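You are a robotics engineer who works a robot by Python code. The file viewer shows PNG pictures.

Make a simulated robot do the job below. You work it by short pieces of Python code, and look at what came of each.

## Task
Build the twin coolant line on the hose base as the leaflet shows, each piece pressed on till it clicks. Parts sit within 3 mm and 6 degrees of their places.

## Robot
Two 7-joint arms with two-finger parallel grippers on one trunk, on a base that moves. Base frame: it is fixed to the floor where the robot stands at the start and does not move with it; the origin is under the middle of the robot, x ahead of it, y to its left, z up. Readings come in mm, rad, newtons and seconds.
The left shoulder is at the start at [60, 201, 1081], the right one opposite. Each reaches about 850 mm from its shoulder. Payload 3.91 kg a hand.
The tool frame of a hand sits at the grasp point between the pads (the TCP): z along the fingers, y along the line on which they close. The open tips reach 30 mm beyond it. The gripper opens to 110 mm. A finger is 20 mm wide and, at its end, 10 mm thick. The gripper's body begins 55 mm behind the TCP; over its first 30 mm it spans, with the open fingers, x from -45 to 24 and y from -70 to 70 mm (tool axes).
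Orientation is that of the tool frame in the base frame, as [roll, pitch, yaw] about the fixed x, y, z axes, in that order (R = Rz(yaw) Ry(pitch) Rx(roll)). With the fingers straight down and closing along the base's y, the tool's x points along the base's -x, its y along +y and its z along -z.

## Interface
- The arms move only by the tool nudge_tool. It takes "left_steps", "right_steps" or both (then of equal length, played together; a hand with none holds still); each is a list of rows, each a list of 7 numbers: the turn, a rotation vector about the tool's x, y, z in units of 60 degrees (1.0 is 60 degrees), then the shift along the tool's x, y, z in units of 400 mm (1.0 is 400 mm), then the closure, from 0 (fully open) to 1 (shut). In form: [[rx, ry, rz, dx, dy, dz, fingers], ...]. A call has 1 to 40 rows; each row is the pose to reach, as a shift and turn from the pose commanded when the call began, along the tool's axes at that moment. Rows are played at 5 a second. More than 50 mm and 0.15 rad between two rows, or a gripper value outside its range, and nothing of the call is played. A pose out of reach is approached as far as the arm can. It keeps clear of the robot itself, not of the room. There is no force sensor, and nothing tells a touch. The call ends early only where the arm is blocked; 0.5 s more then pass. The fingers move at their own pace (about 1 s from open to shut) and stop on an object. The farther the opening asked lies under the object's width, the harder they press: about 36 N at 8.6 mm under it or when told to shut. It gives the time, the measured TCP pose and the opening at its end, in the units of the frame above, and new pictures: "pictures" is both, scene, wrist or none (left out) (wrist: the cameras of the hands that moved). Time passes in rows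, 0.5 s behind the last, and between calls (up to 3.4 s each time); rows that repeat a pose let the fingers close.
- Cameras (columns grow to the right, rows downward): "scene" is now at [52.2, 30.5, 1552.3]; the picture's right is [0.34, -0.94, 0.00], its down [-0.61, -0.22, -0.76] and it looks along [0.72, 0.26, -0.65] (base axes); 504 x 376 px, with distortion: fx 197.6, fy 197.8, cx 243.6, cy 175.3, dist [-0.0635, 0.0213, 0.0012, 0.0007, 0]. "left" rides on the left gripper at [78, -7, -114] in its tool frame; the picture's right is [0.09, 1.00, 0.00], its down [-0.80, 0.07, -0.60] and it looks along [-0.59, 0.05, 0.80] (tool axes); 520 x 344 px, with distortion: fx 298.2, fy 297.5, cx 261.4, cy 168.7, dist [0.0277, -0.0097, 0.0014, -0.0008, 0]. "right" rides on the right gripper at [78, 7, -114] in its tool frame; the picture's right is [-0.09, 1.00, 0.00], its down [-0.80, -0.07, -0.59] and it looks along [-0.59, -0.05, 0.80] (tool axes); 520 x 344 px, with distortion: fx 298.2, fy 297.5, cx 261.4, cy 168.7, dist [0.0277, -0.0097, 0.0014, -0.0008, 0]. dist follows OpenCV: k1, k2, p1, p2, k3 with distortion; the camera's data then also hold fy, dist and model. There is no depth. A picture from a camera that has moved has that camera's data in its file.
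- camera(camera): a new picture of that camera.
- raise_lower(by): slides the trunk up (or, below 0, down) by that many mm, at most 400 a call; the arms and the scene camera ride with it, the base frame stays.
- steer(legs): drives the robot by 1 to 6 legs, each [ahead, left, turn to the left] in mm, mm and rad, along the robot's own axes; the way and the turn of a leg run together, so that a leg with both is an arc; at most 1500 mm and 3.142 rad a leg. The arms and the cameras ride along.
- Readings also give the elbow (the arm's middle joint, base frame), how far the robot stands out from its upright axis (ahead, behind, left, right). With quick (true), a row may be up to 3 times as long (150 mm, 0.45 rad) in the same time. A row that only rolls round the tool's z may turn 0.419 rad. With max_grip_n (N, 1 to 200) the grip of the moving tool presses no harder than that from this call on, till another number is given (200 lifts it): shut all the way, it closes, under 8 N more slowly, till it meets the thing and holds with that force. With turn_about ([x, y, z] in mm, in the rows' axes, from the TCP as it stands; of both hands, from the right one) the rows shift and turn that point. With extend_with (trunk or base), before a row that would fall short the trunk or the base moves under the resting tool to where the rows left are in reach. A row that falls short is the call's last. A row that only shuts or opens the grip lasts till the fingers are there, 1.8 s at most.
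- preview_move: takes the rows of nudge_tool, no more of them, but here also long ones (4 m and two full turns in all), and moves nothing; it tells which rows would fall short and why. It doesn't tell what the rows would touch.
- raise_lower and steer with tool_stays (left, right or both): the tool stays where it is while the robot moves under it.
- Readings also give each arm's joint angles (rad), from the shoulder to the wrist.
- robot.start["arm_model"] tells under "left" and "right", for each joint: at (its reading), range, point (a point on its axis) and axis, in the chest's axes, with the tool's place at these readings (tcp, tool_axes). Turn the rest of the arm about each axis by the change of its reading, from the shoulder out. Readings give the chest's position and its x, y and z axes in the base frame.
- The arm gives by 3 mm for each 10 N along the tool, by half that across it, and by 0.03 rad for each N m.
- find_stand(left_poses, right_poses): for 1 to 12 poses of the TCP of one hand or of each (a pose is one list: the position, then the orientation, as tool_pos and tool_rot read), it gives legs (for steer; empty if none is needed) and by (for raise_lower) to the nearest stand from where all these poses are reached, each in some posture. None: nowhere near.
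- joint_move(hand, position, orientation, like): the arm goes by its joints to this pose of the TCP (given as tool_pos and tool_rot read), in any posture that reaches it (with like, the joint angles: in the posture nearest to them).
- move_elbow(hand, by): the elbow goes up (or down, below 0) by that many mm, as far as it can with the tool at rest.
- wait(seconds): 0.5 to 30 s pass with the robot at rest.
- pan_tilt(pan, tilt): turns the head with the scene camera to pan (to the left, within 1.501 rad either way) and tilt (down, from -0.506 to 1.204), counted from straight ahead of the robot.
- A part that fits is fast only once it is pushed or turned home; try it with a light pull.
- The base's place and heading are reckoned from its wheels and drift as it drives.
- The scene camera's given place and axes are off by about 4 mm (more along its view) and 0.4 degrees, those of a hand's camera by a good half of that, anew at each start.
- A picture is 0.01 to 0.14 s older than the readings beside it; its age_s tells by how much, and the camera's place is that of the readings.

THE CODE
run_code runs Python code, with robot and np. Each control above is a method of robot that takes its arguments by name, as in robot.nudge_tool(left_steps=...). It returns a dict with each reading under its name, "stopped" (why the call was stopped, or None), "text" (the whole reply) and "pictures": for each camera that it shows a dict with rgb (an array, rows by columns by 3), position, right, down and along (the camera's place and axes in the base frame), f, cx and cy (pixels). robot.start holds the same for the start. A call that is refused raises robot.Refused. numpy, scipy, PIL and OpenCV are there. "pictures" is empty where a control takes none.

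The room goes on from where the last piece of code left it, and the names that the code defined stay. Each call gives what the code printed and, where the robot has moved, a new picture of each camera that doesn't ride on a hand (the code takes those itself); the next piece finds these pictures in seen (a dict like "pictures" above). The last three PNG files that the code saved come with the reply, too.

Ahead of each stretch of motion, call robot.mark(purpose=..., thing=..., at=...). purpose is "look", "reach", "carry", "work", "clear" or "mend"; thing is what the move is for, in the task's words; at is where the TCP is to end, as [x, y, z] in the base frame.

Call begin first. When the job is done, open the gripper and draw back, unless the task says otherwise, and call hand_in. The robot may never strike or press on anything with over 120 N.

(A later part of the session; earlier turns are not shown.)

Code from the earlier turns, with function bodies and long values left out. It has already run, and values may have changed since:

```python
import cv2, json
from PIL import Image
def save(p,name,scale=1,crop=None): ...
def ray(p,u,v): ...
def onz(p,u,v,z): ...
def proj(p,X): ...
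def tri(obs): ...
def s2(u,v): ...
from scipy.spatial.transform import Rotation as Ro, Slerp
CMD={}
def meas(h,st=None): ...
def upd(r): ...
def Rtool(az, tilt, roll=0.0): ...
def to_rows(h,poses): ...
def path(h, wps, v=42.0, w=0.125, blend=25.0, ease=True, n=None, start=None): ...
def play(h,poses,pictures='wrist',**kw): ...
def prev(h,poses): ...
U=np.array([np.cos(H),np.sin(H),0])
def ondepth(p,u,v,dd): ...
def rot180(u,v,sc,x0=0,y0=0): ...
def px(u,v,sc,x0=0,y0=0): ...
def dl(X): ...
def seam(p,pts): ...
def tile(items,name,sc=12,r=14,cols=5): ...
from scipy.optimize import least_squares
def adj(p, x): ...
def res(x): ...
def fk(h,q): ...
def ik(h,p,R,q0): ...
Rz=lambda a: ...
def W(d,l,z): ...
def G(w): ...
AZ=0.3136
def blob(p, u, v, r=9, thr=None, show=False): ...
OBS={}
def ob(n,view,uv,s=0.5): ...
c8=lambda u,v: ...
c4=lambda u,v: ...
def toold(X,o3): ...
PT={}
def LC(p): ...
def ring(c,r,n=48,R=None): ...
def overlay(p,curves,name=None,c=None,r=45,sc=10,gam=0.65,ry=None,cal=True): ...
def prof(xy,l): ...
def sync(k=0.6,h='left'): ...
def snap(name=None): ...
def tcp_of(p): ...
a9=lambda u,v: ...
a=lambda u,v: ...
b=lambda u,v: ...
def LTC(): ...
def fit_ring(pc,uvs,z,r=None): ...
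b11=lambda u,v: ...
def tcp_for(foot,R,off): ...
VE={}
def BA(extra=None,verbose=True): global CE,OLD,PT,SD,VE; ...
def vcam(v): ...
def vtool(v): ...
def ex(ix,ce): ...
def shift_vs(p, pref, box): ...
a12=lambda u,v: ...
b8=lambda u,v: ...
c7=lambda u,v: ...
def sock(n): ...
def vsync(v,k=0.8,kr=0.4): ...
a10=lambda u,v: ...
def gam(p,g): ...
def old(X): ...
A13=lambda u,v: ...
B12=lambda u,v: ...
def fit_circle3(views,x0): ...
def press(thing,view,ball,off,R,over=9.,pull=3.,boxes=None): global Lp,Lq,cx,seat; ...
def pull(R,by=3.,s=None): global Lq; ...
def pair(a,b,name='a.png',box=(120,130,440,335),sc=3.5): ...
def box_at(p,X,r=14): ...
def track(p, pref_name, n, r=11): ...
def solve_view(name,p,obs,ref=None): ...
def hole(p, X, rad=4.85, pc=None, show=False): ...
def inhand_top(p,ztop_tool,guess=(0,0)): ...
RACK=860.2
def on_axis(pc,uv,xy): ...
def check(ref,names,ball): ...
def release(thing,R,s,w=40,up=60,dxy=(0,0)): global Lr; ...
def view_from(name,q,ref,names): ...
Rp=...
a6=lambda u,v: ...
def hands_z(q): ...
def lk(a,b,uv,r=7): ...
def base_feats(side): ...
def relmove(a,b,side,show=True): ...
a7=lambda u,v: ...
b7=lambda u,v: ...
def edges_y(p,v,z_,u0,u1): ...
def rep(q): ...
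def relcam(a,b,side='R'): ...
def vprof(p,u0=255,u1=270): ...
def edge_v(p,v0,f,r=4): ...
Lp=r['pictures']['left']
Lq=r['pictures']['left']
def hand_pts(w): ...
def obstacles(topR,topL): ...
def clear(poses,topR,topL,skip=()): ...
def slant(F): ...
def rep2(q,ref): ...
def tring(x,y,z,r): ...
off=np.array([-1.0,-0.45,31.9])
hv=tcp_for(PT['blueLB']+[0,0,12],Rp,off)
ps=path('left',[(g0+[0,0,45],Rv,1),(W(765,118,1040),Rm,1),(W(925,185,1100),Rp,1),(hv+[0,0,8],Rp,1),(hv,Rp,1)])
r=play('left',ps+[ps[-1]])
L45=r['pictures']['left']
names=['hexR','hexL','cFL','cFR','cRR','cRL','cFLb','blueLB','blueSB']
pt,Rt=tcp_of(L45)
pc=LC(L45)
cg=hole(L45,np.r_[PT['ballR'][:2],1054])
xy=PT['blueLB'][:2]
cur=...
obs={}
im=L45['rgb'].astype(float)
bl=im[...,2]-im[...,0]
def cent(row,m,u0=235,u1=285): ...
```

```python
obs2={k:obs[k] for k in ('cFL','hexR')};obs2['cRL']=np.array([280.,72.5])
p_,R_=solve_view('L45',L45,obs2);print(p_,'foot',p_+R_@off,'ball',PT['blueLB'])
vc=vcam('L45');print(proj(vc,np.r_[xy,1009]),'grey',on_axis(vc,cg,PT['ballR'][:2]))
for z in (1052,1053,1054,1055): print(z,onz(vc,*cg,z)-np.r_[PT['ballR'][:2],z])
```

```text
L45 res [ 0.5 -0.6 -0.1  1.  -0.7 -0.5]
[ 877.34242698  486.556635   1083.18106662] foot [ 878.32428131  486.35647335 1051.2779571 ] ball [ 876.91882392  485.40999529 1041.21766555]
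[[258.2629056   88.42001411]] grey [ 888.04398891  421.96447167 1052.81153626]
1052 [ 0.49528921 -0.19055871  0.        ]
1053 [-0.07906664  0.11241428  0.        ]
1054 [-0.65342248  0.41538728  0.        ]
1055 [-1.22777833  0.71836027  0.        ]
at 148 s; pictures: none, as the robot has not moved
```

```python
tr=press('yellow piece',(np.array([876.6,486.4,1083.8]),R_),PT['blueLB'],off,Rp,over=8.5)
L46=Lp;print(tcp_of(L46)[0]);save(gam(L46,0.7),'a.png',2)
c1=hole(L46,tcp_of(L46)[0]+[1,0,2.7]);c0=hole(L45,pt+[1,0,2.7])
```

```text
trim [ -0.66  -0.79 -10.68] seat 22.2
left t 150.6 stopped None pos [ 874.9  484.  1061.6] err [-0.3 -0.8  7.2] rot err [-0.0044 -0.0061  0.0016] w 24.9
travel 22.2 expected 22.2
[ 874.61934001  485.46184762 1061.60015871]
  hole [258.76 160.46] moved [-0.1  1.7] scale 1.163 rms 0.94
  hole [258.66 160.44] moved [-0.3  1.7] scale 1.161 rms 0.98
at 151 s; pictures: scene, a.png
```

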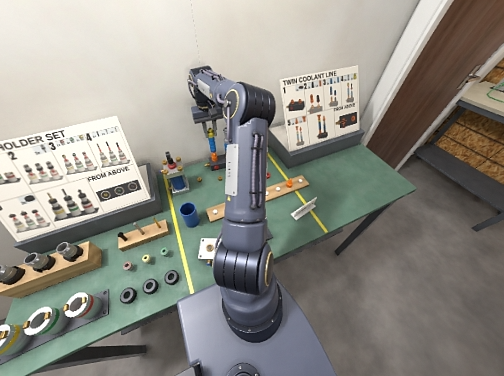

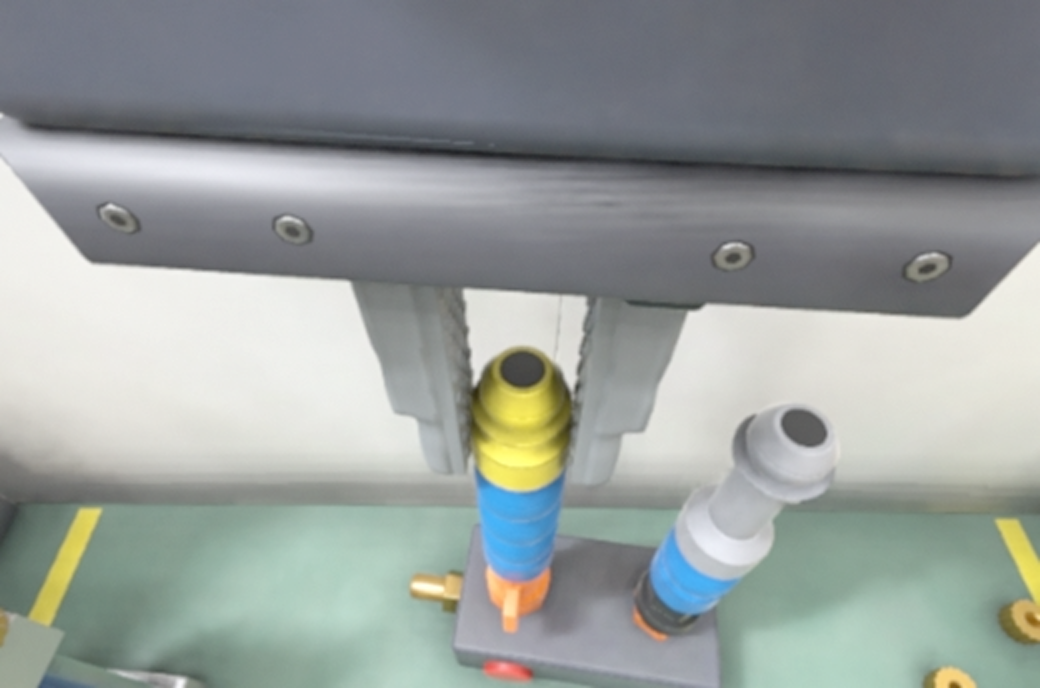

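```python
pull(Rp,by=2.3,s=22.4);L47=Lq
d=relmove(L46,L47,'L');print(tcp_of(L47)[0])
save(gam(L47,0.7),'a.png',2)
```

```text
left t 151.8 stopped None pos [ 875.7  485.  1061.8] err [ 0.5  0.2 -3.2] rot err [-0.0025 -0.0006  0.0036] w 24.9
moved [ 0.24 -0.39  0.39] turn [0.0024 0.0041 0.0035] n 19 med res 0.12
[ 876.98731666  485.18385396 1060.87419485]
at 152 s; pictures: scene, a.png
```

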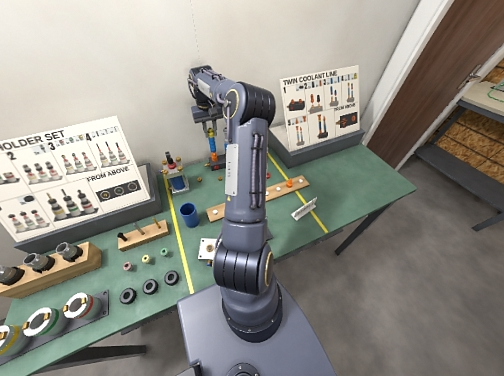

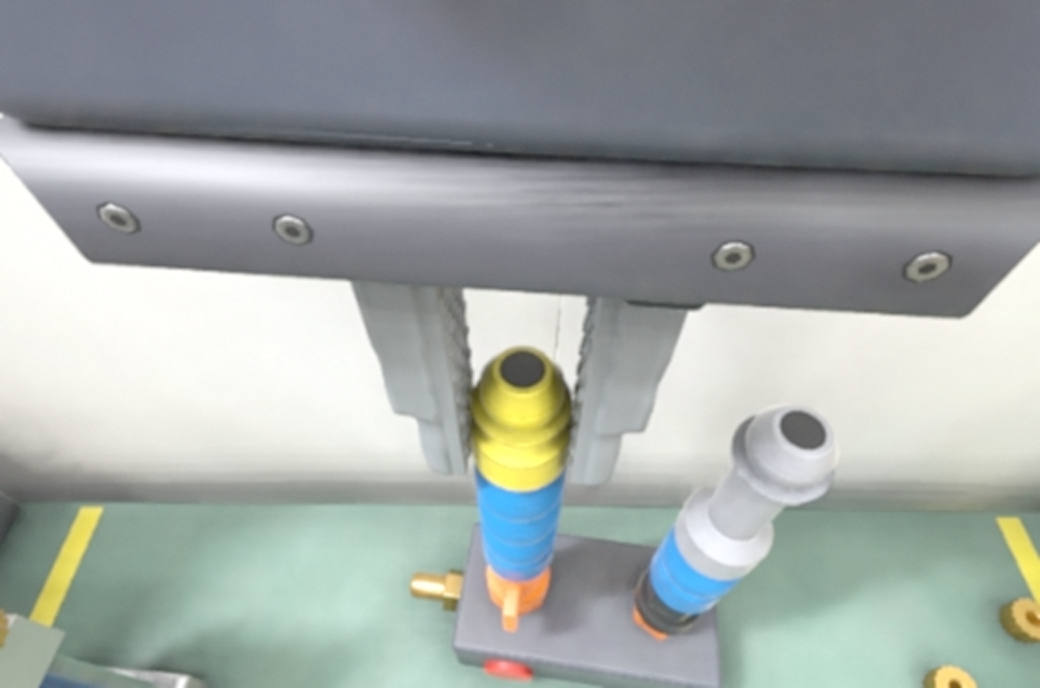

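```python
cg=hole(L47,np.r_[PT['ballR'][:2],1053]);
pn=release('yellow piece',Rp,22.6,w=40,up=50);L48=Lr
obs={n:track(L48,'L23',n,9) for n in ['cFL','hexR']};obs['cRL']=track(L48,'L23','cRL',6)
print({n:(obs[n]-proj(LC(L48),PT[n])[0]).round(1) for n in obs})
p_,R_=solve_view('L48',L48,{k:obs[k] for k in ('cFL','hexR')});print(p_)
cy=hole(L48,np.r_[PT['ballL'][:2],1064],pc=vcam('L48'));print('yellow top',on_axis(vcam('L48'),cy,PT['ballL'][:2]))
cg=hole(L48,np.r_[PT['ballR'][:2],1053],pc=vcam('L48'));print('grey top',on_axis(vcam('L48'),cg,PT['ballR'][:2]))
save(gam(L48,0.8),'a.png',2)
Rr=Rtool(AZ,0)
ps=path('left',[(pn+[0,0,45],Rp,G(40)),(W(900,130,1110),Rp,G(40)),(W(770,-20,1020),Rr,G(40)),(np.r_[PT['rnd'][:2],965],Rr,G(40)),(np.r_[PT['rnd'][:2],950],Rr,G(40))])
print(len(ps));clear(ps,1054,1064);prev('left',ps)
```

```text
hole [117.93 128.43] moved [1.5 1.2] scale 1.01 rms 0.1
left t 152.9 stopped None pos [ 875.5  485.1 1061.7] err [ 0.3  0.3 -0.8] rot err [-0.0039  0.0012  0.0036] w 40.0
{'cFL': array([-0.1, -0.2]), 'hexR': array([-0.7, -1.9]), 'cRL': array([-0. ,  0.2])}
L48 res [-0.2 -0.7  0.2  0.8]
[ 875.03504287  485.62214884 1061.42224727]
  hole [257.76 160.27] moved [-0.1  0.2] scale 1.039 rms 0.31
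yellow top [ 876.92487581  485.38934927 1064.20620296]
  hole [116.89 130.01] moved [1.1 0.5] scale 1.021 rms 0.1
grey top [ 888.21709781  422.30960832 1052.84964671]
13
[((5.7, 1), ('f+', 'L')), ((7.3, 0), ('f-', 'L')), ((11.9, 0), ('f-', 'R')), ((17.8, 0), ('wrist', 'wall')), ((21.3, 0), ('body', 'wall'))]
every row is in reach
at 153 s; pictures: scene, a.png
```

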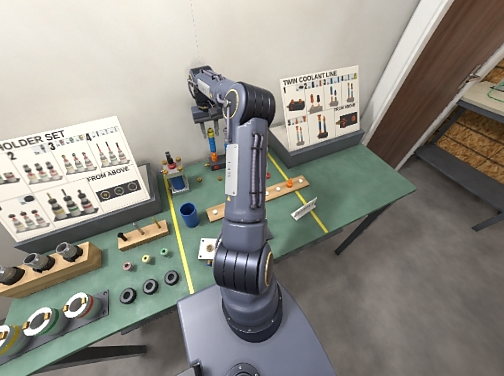

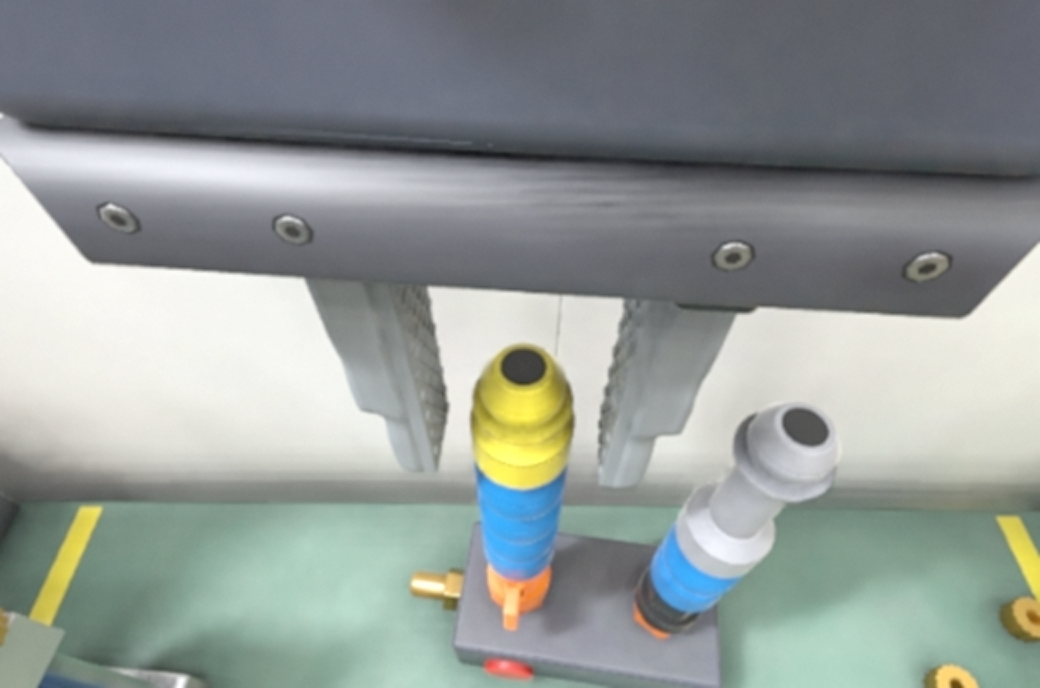

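```python
PT['yellowB']=np.r_[PT['ballL'][:2],1064.2];PT['greyB']=np.r_[PT['ballR'][:2],1052.9]
OBS['yellowB']=[('L48',*cy)];OBS['greyB']=[('L48',*cg)]
ps=path('left',[(pn+[0,0,58],Rp,G(40)),(W(890,120,1110),Rp,G(40)),(W(765,-25,1020),Rr,G(40)),(np.r_[PT['rnd'][:2],970],Rr,G(40)),(np.r_[PT['rnd'][:2],952],Rr,G(40))])
clear(ps,1054,1064)
robot.mark(purpose='clear',thing='yellow piece',at=(pn+[0,0,58]).round().tolist())
robot.mark(purpose='reach',thing='round nozzle',at=[*PT['rnd'][:2].round().tolist(),894])
r=play('left',ps+[ps[-1]]);L49=r['pictures']['left']
save(gam(L49,1.2),'a.png',2)
pt,Rt=tcp_of(L49);print(pt)
overlay(L49,prof(PT['rnd'][:2],[(905.6,3),(RACK,13),(RACK+12.5,13)]),'b.png',r=45,sc=10,gam=1.2)
```

```text
[((6.9, 0), ('f+', 'L')), ((7.3, 0), ('f-', 'L')), ((11.8, 0), ('f-', 'R')), ((17.8, 0), ('wrist', 'wall')), ((21.3, 0), ('body', 'wall'))]
left t 156.1 stopped None pos [709.7 171.  950.5] err [-1.4  0.4 -1.5] rot err [ 0.0024 -0.0024 -0.002 ] w 40.0
[711.52295432 171.05350058 951.04637271]
at 156 s; pictures: scene, a.png, b.png
```

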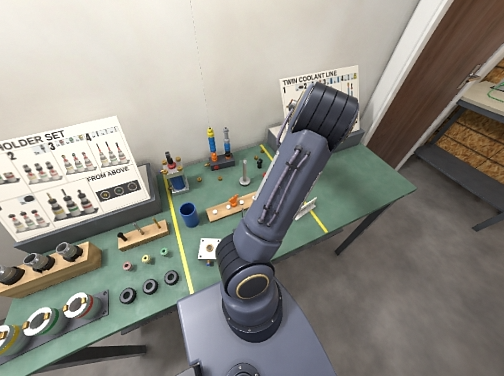

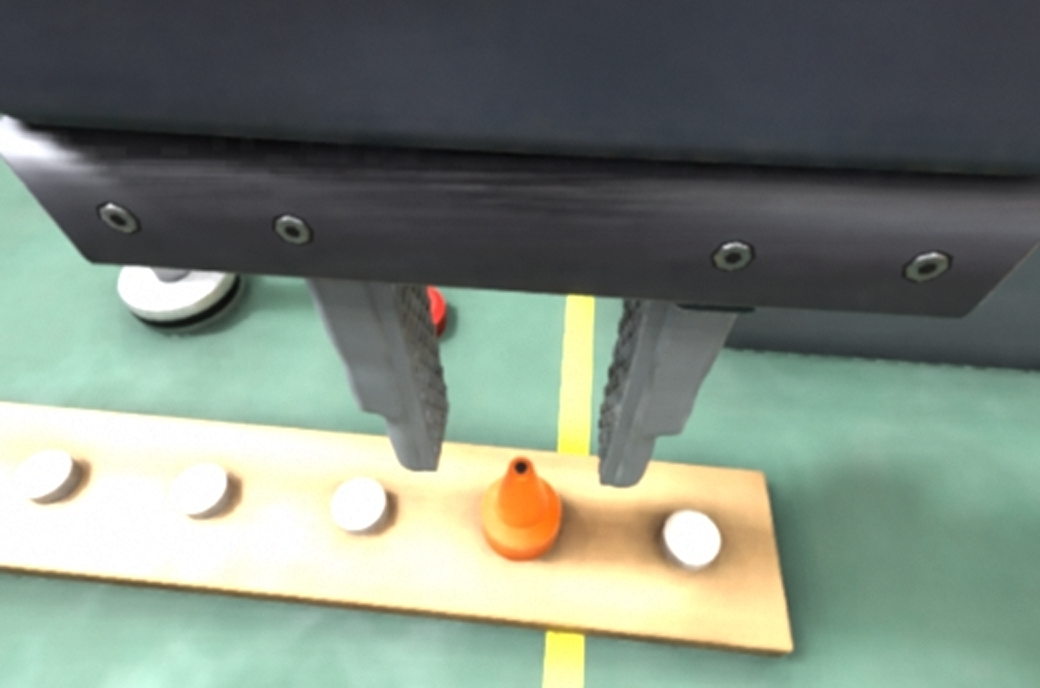

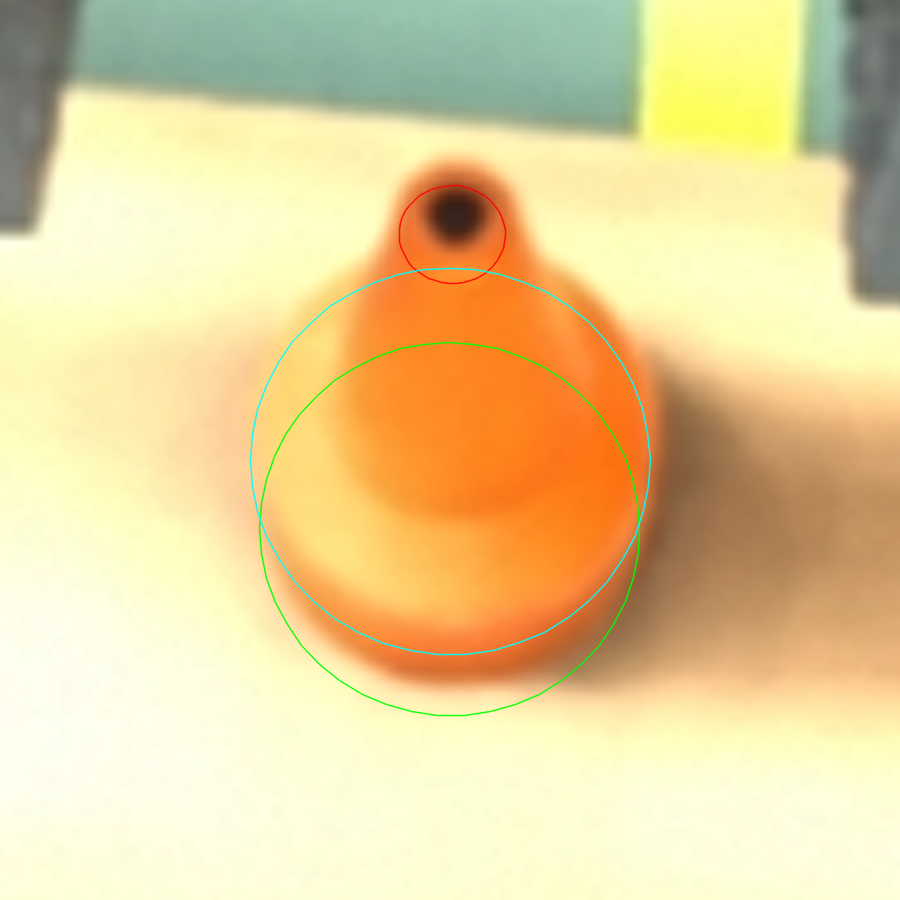

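```python
pc=LC(L49)
ct=hole(L49,PT['rnd']+[1.2,0.3,0],rad=1.7)
X1=onz(pc,*ct,905.6)
ringp=proj(pc,ring(np.r_[PT['rnd'][:2],RACK],13));al=np.vstack([proj(pc,q) for q in prof(PT['rnd'][:2],[(905.6,3),(RACK,13),(RACK+12.5,13)])]);cc=(al.min(0)+al.max(0))/2
back=lambda u,v:(cc[0]+45-u/10,cc[1]+45-v/10)
Xf=onz(pc,*back(452,686),RACK)
print('tip',X1-pt,'foot near edge',Xf-pt,np.linalg.norm((Xf-X1)[:2]))
Xc=X1.copy()
overlay(L49,prof(Xc[:2]+0.3*U[:2],[(905.6,3),(RACK,13),(RACK+12.5,13)]),'b.png',r=45,sc=10,gam=1.2)
for lat in (60,4,-107): print(proj(pc,W(729.3,lat,866.5)))
print([rot180(*q,2) for q in [(203,489),(360,505),(691,538)]])
```

```text
hole [258.99 109.74] moved [-0.1 -0.1] scale 0.962 rms 0.22
tip [  0.75430602  -0.25022083 -45.44637271] foot near edge [-10.58398284  -4.90894654 -90.84637271] 12.258079770987433
[[420.58961874  96.46956663]]
[[340.21624603  89.4081415 ]]
[[174.26718452  74.11404279]]
[(417.75, 98.75), (339.25, 90.75), (173.75, 74.25)]
at 156 s; pictures: b.png
```

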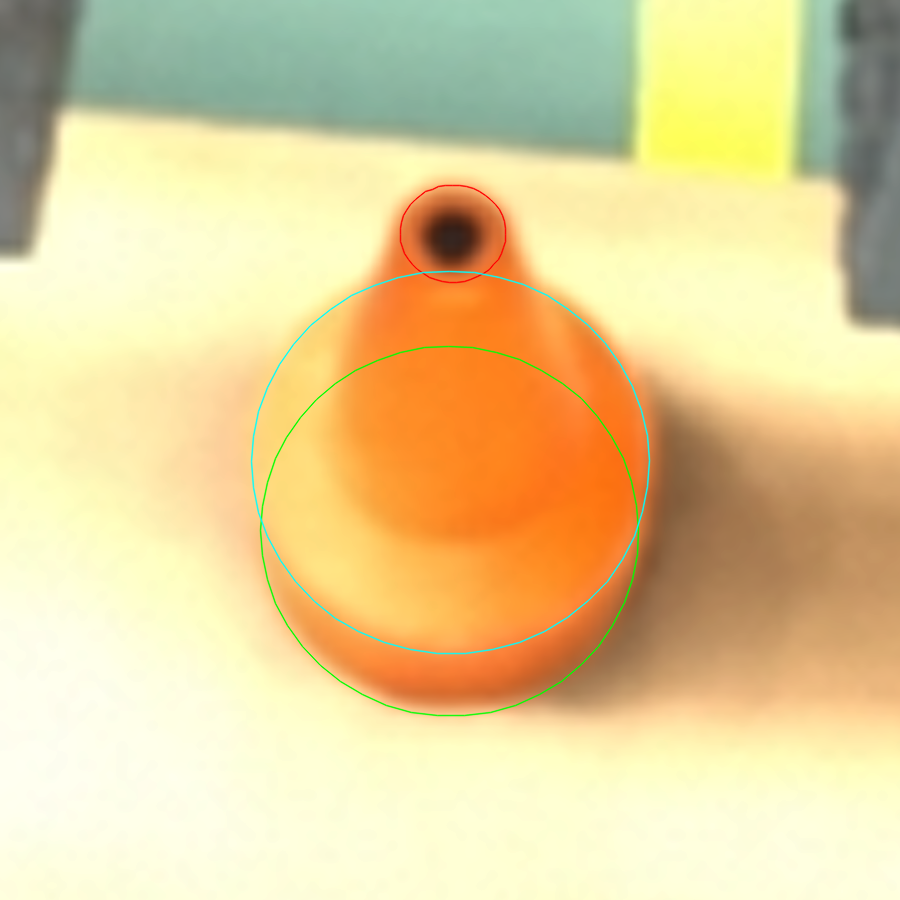

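```python
gp=np.r_[CMD['left'][0][:2]+[0.7,-0.25],894.3]
robot.mark(purpose='reach',thing='round nozzle',at=gp.round().tolist())
ps=path('left',[(gp,Rr,G(38))],v=22.)
r=play('left',ps+[(gp,Rr,G(38)),(gp,Rr,1)]);L50=r['pictures']['left']
pt,Rt=tcp_of(L50);print(pt)
zt=(pt[2]+meas('left')[0][2])/2;ft=zt-RACK
c=hole(L50,pt+Rt@[0,0,ft-45.4],rad=1.7);X=onz(LC(L50),*c,pt[2]-ft+45.4);tp=Rt.T@(X-pt);print('tip in tool',tp,ft)
overlay(L50,[tring(tp[0],tp[1],ft-45.4,3),tring(tp[0],tp[1],ft,13),tring(tp[0],tp[1],ft-12.5,13)],'a.png',r=45,sc=10,gam=0.9)
```

```text
left t 158.3 stopped None pos [711.7 170.2 894.8] err [-0.1 -0.1  0.5] rot err [-0.001   0.0049 -0.003 ] w 25.3
[712.68488711 170.52998958 893.84387123]
  hole [258.85 167.41] moved [-0.7 -1.3] scale 1.38 rms 0.63
tip in tool [  0.62766695  -0.33898405 -11.27336954] 34.12193561415961
at 158 s; pictures: scene, a.png
```

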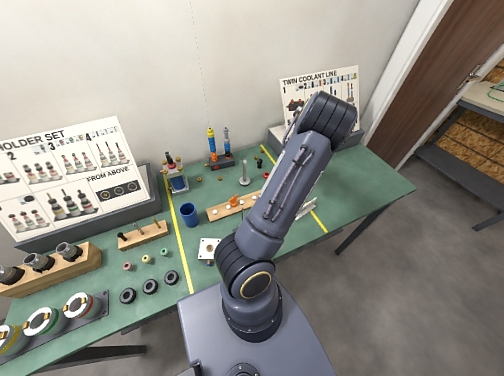

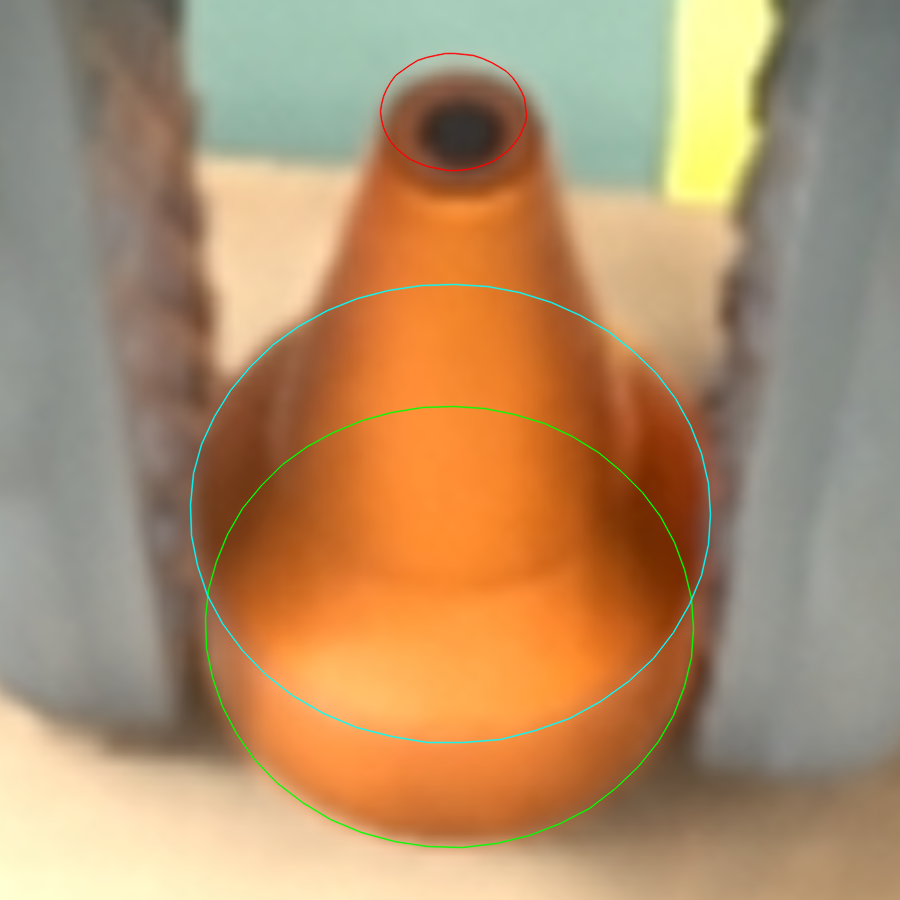

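```python
off=np.array([0.3,-0.35,34.1])
hv=tcp_for(PT['greyB']+[0,0,12],Rp,off)
g0=CMD['left'][0]
ps=path('left',[(g0+[0,0,50],Rr,1),(W(790,15,1040),Rr,1),(W(925,110,1115),Rp,1),(hv+[0,0,8],Rp,1),(hv,Rp,1)])
print(len(ps));clear(ps,1054,1065);q=prev('left',ps)
if 'every row is in reach' in q['text']:
    robot.mark(purpose='carry',thing='round nozzle',at=hv.round().tolist())
    r=play('left',ps+[ps[-1]]);L51=r['pictures']['left']
    save(gam(L51,0.7),'a.png',2);print(r['left_joint angles'],r['trunk travel left (down, up)'],tcp_of(L51)[0],CMD['left'][0])
```

```text
13
[((15.0, 12), ('f+', 'R')), ((15.0, 12), ('f-', 'R')), ((24.0, 0), ('f+', 'bench')), ((24.0, 0), ('f-', 'bench')), ((24.1, 12), ('wrist', 'wall')), ((26.5, 12), ('f+', 'L')), ((27.7, 12), ('body', 'wall'))]
every row is in reach
left t 161.3 stopped None pos [ 889.2  423.  1099.4] err [1.  0.7 0.4] rot err [-0.0022  0.0026 -0.0024] w 25.3
[0.77, 0.532, -0.942, 0.88, 0.422, 1.548, -0.003] [-525.0, 65.0] [ 889.95116617  423.23253397 1099.63512365] [ 888.23119916  422.31618981 1099.        ]
at 161 s; pictures: scene, a.png
```

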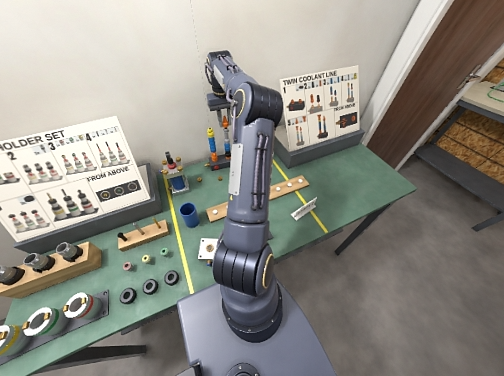

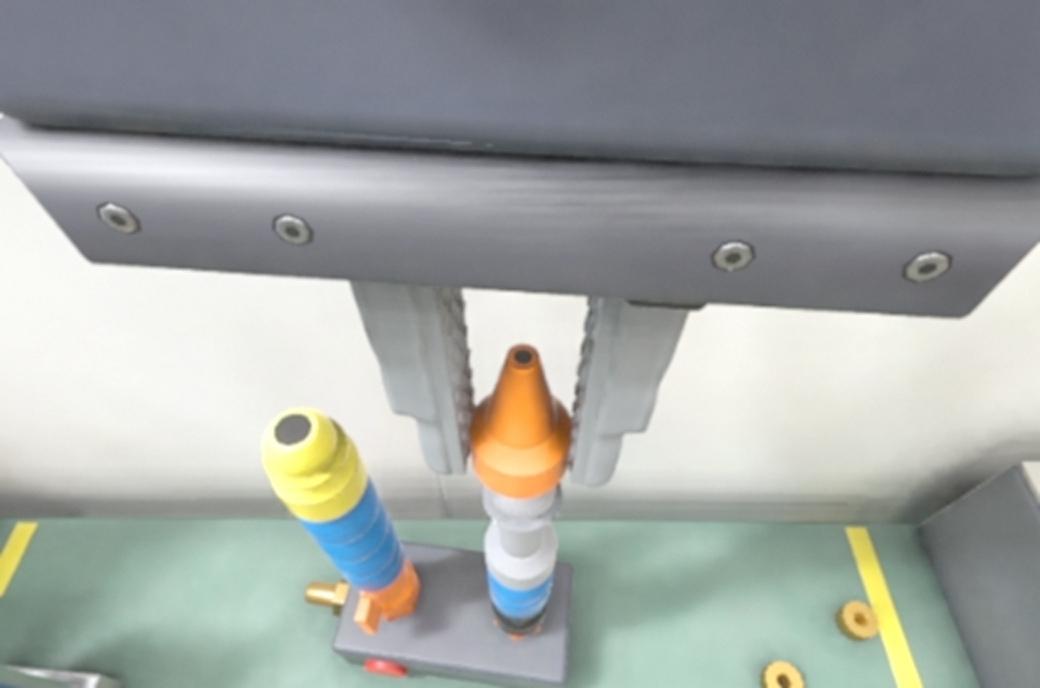

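```python
pt,Rt=tcp_of(L51)
obs={'yellowB':hole(L51,PT['yellowB'])}
for n in ['cFL','cRR','cFR']:
    try:
        uv=track(L51,'L28',n,7);print(n,uv.round(1),proj(LC(L51),PT[n])[0].round(1));obs[n]=uv
    except Exception as e: print(n,e)
p_,R_=solve_view('L51',L51,obs);print(p_,'foot',p_+R_@off,'ball',PT['greyB'])
vc=vcam('L51');xy=PT['greyB'][:2]
overlay(vc|{'rgb':L51['rgb']},prof(xy,[(1052.9-13,11.5),(1052.9-7,9.5),(994,13)])+[PT[n][None] for n in obs],'a.png',c=(290,85),r=100,ry=75,sc=6,gam=1.2,cal=False)
```

```text
hole [373.28 128.77] moved [-1.7  1.1] scale 1.013 rms 0.13
cFL [354.1  19.7] [354.   17.9]
cRR [232.5  61.4] [232.6  60.1]
cFR OpenCV(4.12.0) /io/opencv/modules/imgproc/src/templmatch.cpp:587: error: (-215:Assertion failed) corr.rows <= img.rows + templ.rows - 1 && corr.cols <= img.cols + templ.cols - 1 in function 'crossCorr'

L51 res [ 0.5  0.2 -0.6 -0.4 -0.  -0.2]
[ 888.97897327  423.36236452 1099.97273003] foot [ 888.50782594  422.75198162 1065.87833235] ball [ 888.01481029  421.90915682 1052.9       ]
at 161 s; pictures: a.png
```

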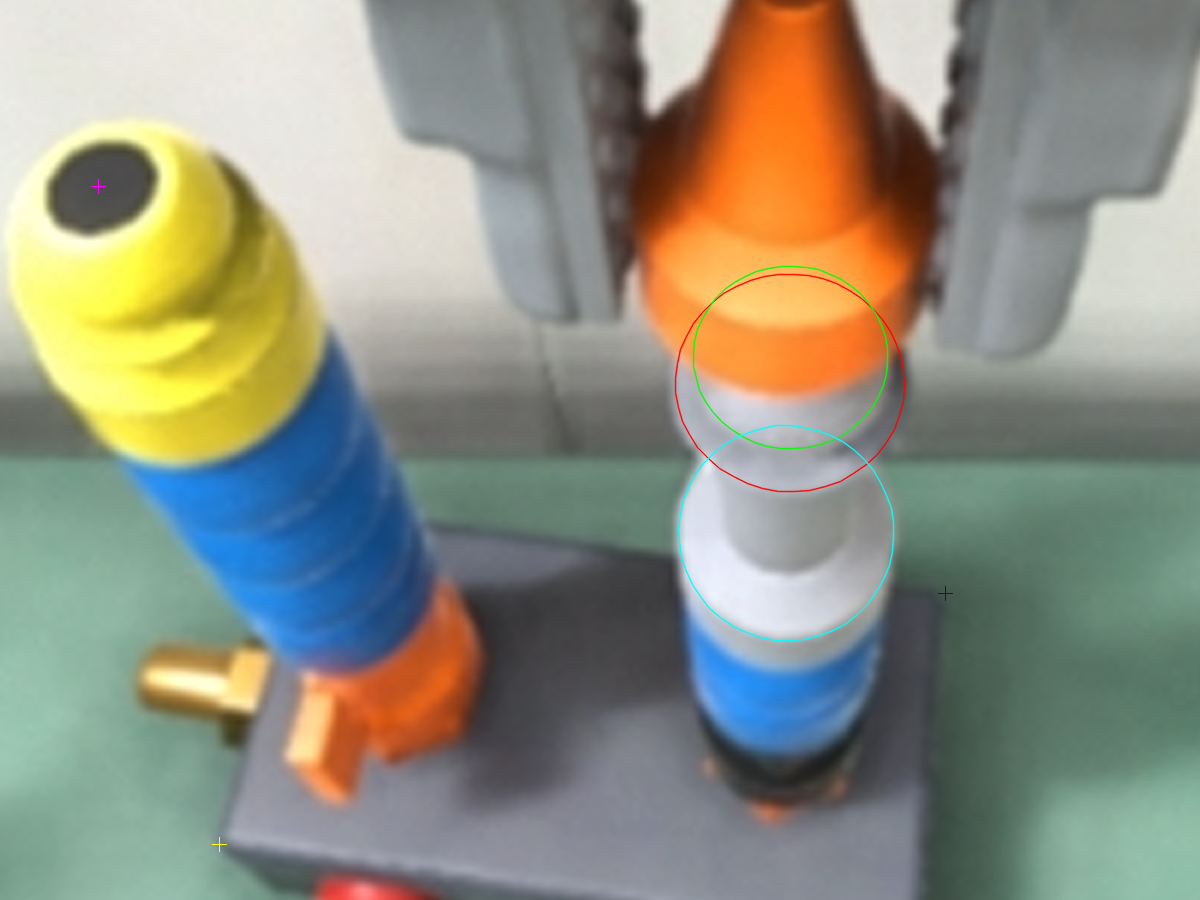

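```python
tr=press('round nozzle',(np.array([888.8,423.2,1099.7]),R_),PT['greyB'],off,Rp,over=8.5)
L52=Lp;print(tcp_of(L52)[0]);save(gam(L52,0.9),'a.png',2)
print('slip px',shift_vs(L52,L51,(245,150,272,175)))
```

```text
trim [ -0.31  -0.68 -12.71] seat 24.2
left t 163.6 stopped None pos [ 887.4  421.5 1074.4] err [-0.5 -0.1  8.1] rot err [ 0.0001 -0.0031 -0.0004] w 25.3
travel 26.2 expected 24.2
[ 887.77070047  422.0576444  1072.68980799]
slip px [0.1  0.04]
at 164 s; pictures: scene, a.png
```

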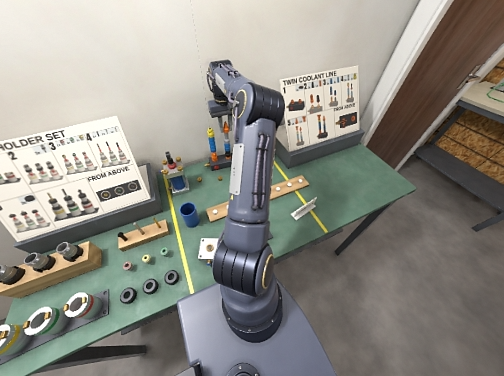

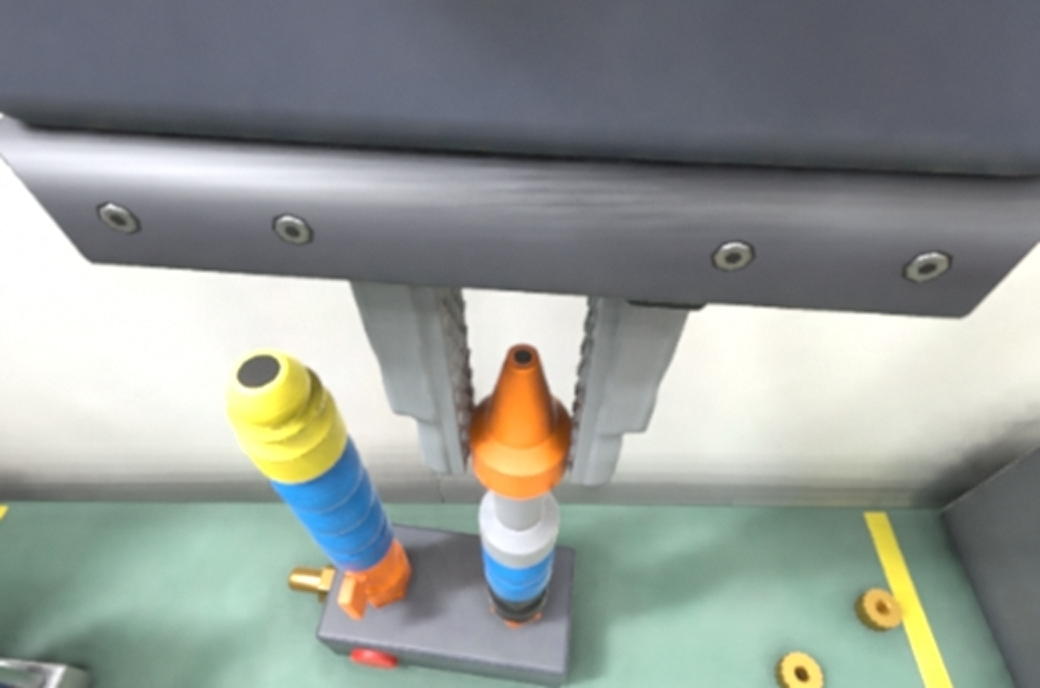

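```python
obs={'yellowB':hole(L52,PT['yellowB'])}
for n in ['cFL','cRR']: obs[n]=track(L52,'L28',n,7)
p2,R2=solve_view('L52',L52,obs);print(p2,'travel',p_[2]-p2[2])
s_=float(np.clip(p_[2]-p2[2]-0.5,24.6,25.8));print('s',s_)
pull(Rp,by=2.3,s=s_);L53=Lq
d=relmove(L52,L53,'R');print(tcp_of(L53)[0])
print('yellow px',hole(L53,PT['yellowB'])-obs['yellowB'],'slip',shift_vs(L53,L52,(245,150,272,175)))
save(gam(L53,0.9),'a.png',2)
```

```text
hole [390.26 158.02] moved [-1.6 -1.1] scale 1.013 rms 0.16
L52 res [-0.8  1.2 -3.  -1.2  5.6 -1.1]
[ 889.00024536  425.17773926 1069.31120571] travel 30.661524312367646
s 25.8
left t 164.7 stopped None pos [ 889.1  421.  1073.7] err [ 1.2 -0.6 -1.8] rot err [-0.0003  0.004  -0.0004] w 25.3
moved [ 1.29  0.48 -0.93] turn [-0.0013  0.0088 -0.0018] n 19 med res 0.09
[ 888.07981084  422.59303723 1072.34198256]
  hole [391.22 156.19] moved [-0.2 -2.5] scale 1.015 rms 0.16
yellow px [ 0.95893614 -1.83025144] slip [0.   0.03]
at 165 s; pictures: scene, a.png
```

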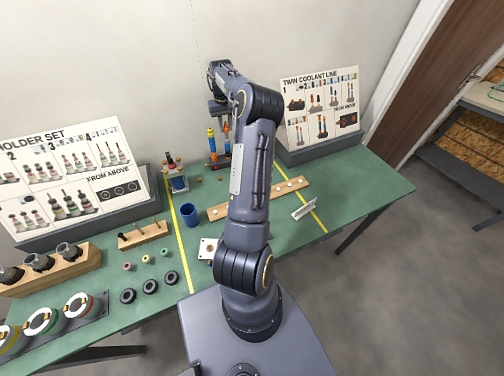

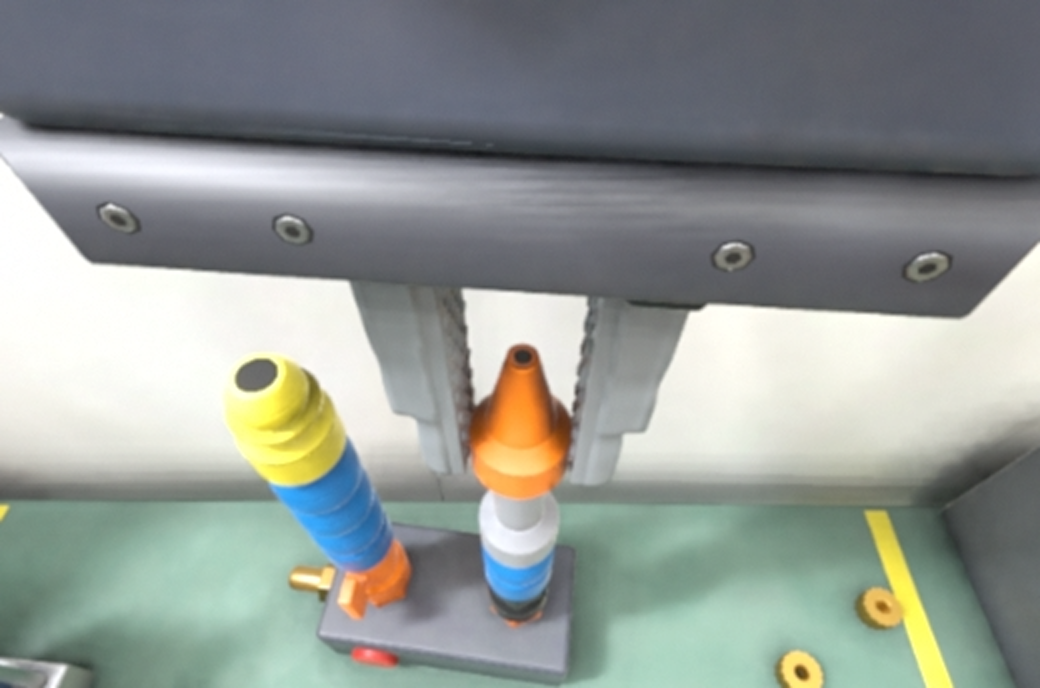

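```python
def relmove2(a,b,side,extraX,extraUVa=None,extraUVb=None,pose=None):
    ca=LC(a);X=base_feats(side);uv=proj(ca,X)
    edge=190+(uv[:,0]-260)*0.062
    ok=(uv[:,1]>8)&(uv[:,1]<edge-8)&(uv[:,0]>8)&(uv[:,0]<511)&~((abs(uv[:,0]-260)<62)&(uv[:,1]>92))
    X,uv=X[ok],uv[ok]
    X=np.vstack([X,extraX]);uv=proj(ca,X);uv2=lk(a,b,uv)
    f=least_squares(lambda x:np.r_[(proj(adj(ca,x),X)-uv2).ravel()/.15,x/[.03,.03,.03,8,8,8]],np.zeros(6),loss='soft_l1',x_scale=[.002]*3+[1]*3)
    def tool(c):
        t=LTC();B=np.array([c['right'],c['down'],c['along']],float).T;Bt=np.array([t['right'],t['down'],t['along']]).T;R=B@np.linalg.inv(Bt);return c['position']-R@t['position'],R
    (p0,R0),(p1,R1_)=tool(ca),tool(adj(ca,f.x))
    print('moved',(p1-p0).round(2),'turn',Ro.from_matrix(R1_@R0.T).as_rotvec().round(4),'n',len(X),'res extra',(f.fun[:-6]*.15).reshape(-1,2)[-len(extraX):].round(2).tolist());return p1-p0
ca=LC(L52)
ex=[onz(ca,*hole(L52,PT['yellowB']),1064.2),onz(ca,*rot180(878,608,2),858),onz(ca,*rot180(800,668,2),858),onz(ca,*rot180(876,513,2),849.5),onz(ca,*rot180(945,510,2),849.5)]
ex+= [onz(ca,*rot180(240,425,2),1050),onz(ca,*rot180(300,365,2),1052),onz(ca,*rot180(305,480,2),1029)]
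d=relmove2(L52,L53,'R',np.array(ex))
```

```text
  hole [390.26 158.02] moved [-1.6 -1.1] scale 1.013 rms 0.16
moved [ 1.13  0.19 -0.09] turn [-0.001   0.0078  0.0001] n 27 res extra [[0.07, 0.08], [0.02, 0.05], [-0.04, -0.13], [0.13, 0.11], [-0.17, 0.04], [0.97, 0.8], [-0.47, -0.21], [-0.01, 0.08]]
at 165 s; pictures: none, as the robot has not moved
```

```python
ims=[]
for n in ['L36','L42','L48','L51']:
    p=globals()[n];g=p['rgb'][::-1,::-1].astype(float).mean(2);hp=g-cv2.GaussianBlur(g,(0,0),4)
    t=np.clip(128+hp*12,0,255).astype(np.uint8);ims.append(np.hstack([gam(p,1.0),np.dstack([t]*3)]))
save(np.vstack(ims[:2]),'a.png',1.3);save(np.vstack(ims[2:]),'b.png',1.3)
for n in ['L36','L42','L48','L51']: print(n,dl(LC(globals()[n])['position']))
```

```text
L36 [ 842.1   11.5 1012.1]
L42 [868.1  32.9 983.7]
L48 [ 906.8  201.  1171.8]
L51 [ 903.1  137.2 1210.1]
at 165 s; pictures: a.png, b.png
```

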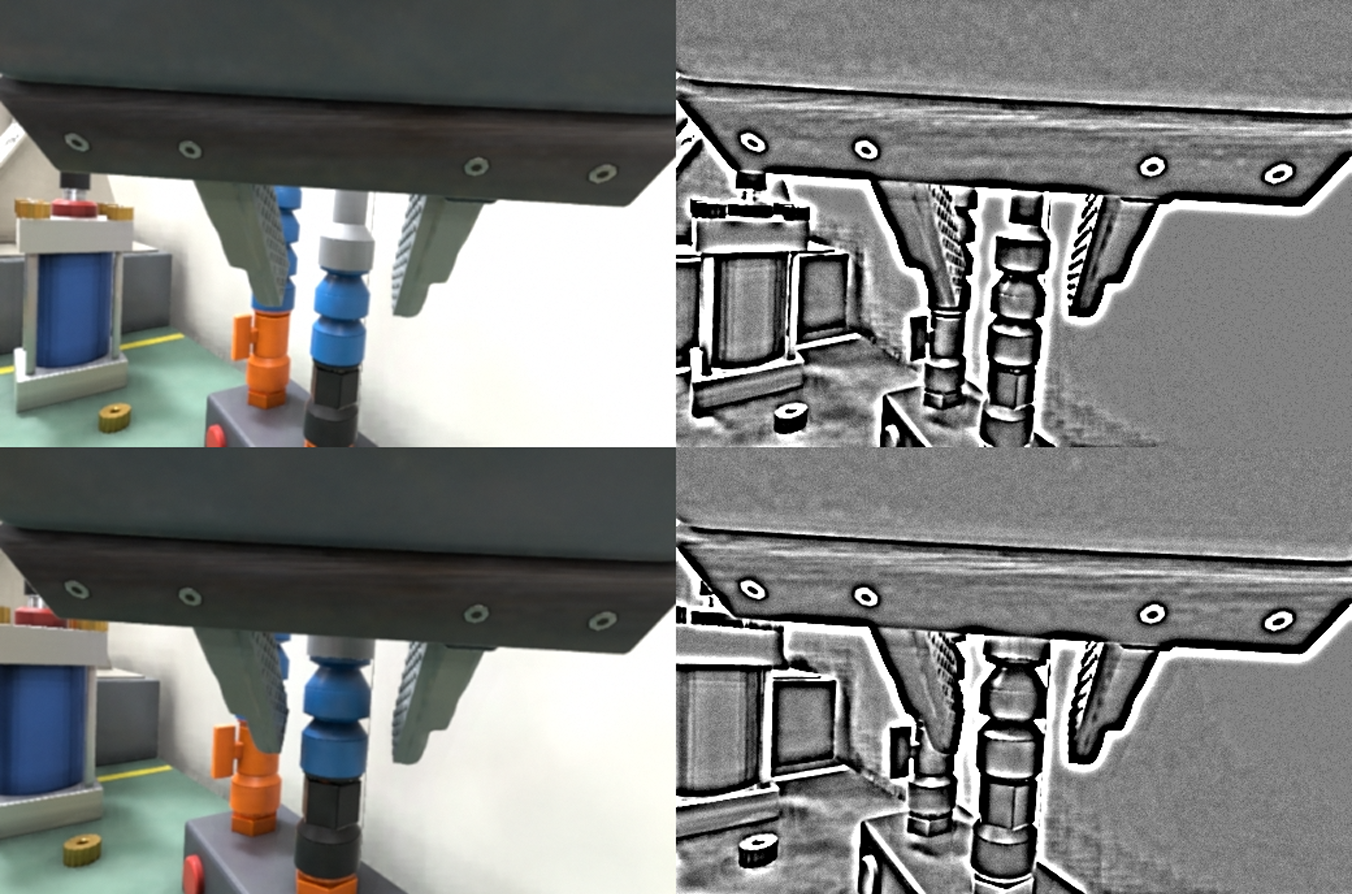

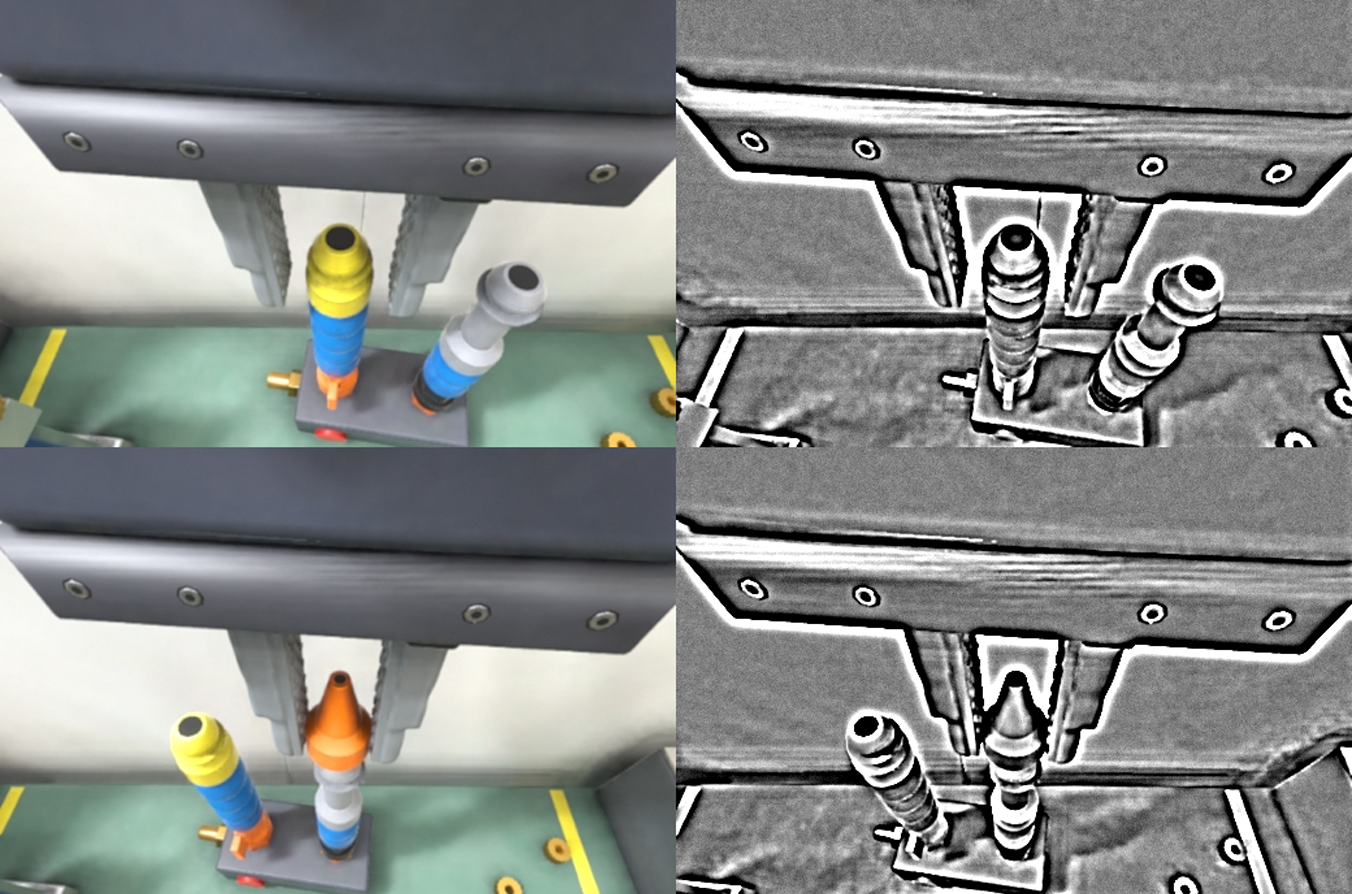

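```python
def seam(p,u,v,h=3):
    u,v=rot180(u,v,1.3);v=int(round(v));u0=int(round(u))
    g=p['rgb'][v-h:v+h+1].astype(float).mean((0,2));s=g[u0-3:u0+4];i=s[1:-1].argmin()+1
    d=(s[i-1]-s[i+1])/(2*(s[i-1]-2*s[i]+s[i+1]));return u0-3+i+d,v,s.round()
S=[('L36',374,205),('L36',368,335),('L42',373,205),('L42',365,355),('L48',363,203),('L51',287,322),('L45',366,200),('L52',286,315)]
A=[];b=[]
for n,u,v in S:
    p=globals()[n];uu,vv,s=seam(p,u,v);c=vcam(n) if n in VE and n!='L52' else LC(p)
    X=onz(c,uu,vv,c['position'][2]-100 if True else 0);d=(X-c['position'])[:2];d/=np.linalg.norm(d);nn=np.array([-d[1],d[0]])
    A.append(nn);b.append(nn@c['position'][:2]);print(n,round(uu,2),vv,s)
A=np.array(A);b=np.array(b);x=np.linalg.lstsq(A,b,rcond=None)[0];print(dl(np.r_[x,0]),(A@x-b).round(1))
# table's rear edge
for n,pts in [('L48',[(100,328),(620,330)]),('L51',[(60,339),(560,343)])]:
    print([dl(onz(vcam(n),*rot180(u,v,1.3),849.5)) for u,v in pts])
print(dl(PT['ballL']))
```

```text
L36 232.04 185 [255. 255. 255. 255. 227. 250. 255.]
L36 223.73 85 [249. 248. 249. 250. 239. 188. 134.]
L42 236.18 185 [250. 244. 205. 150. 118. 108. 102.]
L42 239.51 70 [218. 218. 217. 208. 184. 184. 196.]
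L48 239.83 187 [215. 213. 196. 189. 204. 211. 211.]
L51 298.75 95 [135. 136. 134. 126. 125. 130. 133.]
L45 237.47 189 [220. 215. 184. 185. 208. 215. 215.]
L52 300.58 101 [132. 132. 132. 129. 122. 122. 125.]
[1056.7  184.7    0. ] [-1.3 13.2 -6.4 -2.6 -0.1 -2.   0.8 -1.7]
[array([1035.1,  402.5,  849.5]), array([1037.3,  -42.9,  849.5])]
[array([1034.5,  396.7,  849.5]), array([1031.5,  -73.8,  849.5])]
[982.2 199.7 911.2]
at 165 s; pictures: none, as the robot has not moved
```

```python
k=[0,3,4,5,6,7];x=np.linalg.lstsq(A[k],b[k],rcond=None)[0];print(dl(np.r_[x,0]),(A[k]@x-b[k]).round(1))
Xf=(PT['slotL']+PT['slotR'])/2;print(dl(PT['slotL']),dl(PT['slotR']))
tiles=[]
for n in sorted([k for k in globals() if k[0]=='L' and k[1:].isdigit()],key=lambda s:int(s[1:])):
    p=globals()[n]
    if not isinstance(p,dict) or 'rgb' not in p: continue
    pc=LC(p);Xm=Xf-[0,0,25];d=(Xm-pc['position'])@pc['along']
    if d<=0: continue
    uv=proj(pc,Xm)[0]
    if 5<uv[0]<515 and 5<uv[1]<190+(uv[0]-260)*.062:
        rr=int(np.ceil(40*298/d));t=overlay(p,[],c=uv,r=rr,sc=max(1,int(200/rr)),gam=1.0);t=cv2.resize(t,(400,400));cv2.putText(t,n+' %d'%d,(5,20),0,.7,(255,0,0),2);tiles.append(t);print(n,uv.round(),round(d),dl(pc['position']))
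while len(tiles)%3: tiles.append(np.zeros((400,400,3),np.uint8))
Image.fromarray(np.vstack([np.hstack(tiles[i:i+3]) for i in range(0,len(tiles),3)])).save('a.png')
```

```text
[1053.4  185.     0. ] [ 1.  -0.3 -0.1 -0.7  0.7 -0.4]
[731.3 222.8 909.8] [742.9 185.  910.7]
L4 [320.  87.] 252 [ 648.5  146.  1129.1]
L5 [317. 151.] 224 [ 681.3   87.  1072.7]
L18 [267. 141.] 80 [ 901.4  135.9 1106.5]
L20 [155.  64.] 230 [ 657.9  277.5 1118.8]
L21 [ 95. 114.] 148 [ 662.6  278.6 1020.4]
L22 [ 99. 117.] 150 [ 660.9  277.3 1021.4]
at 165 s; pictures: a.png
```

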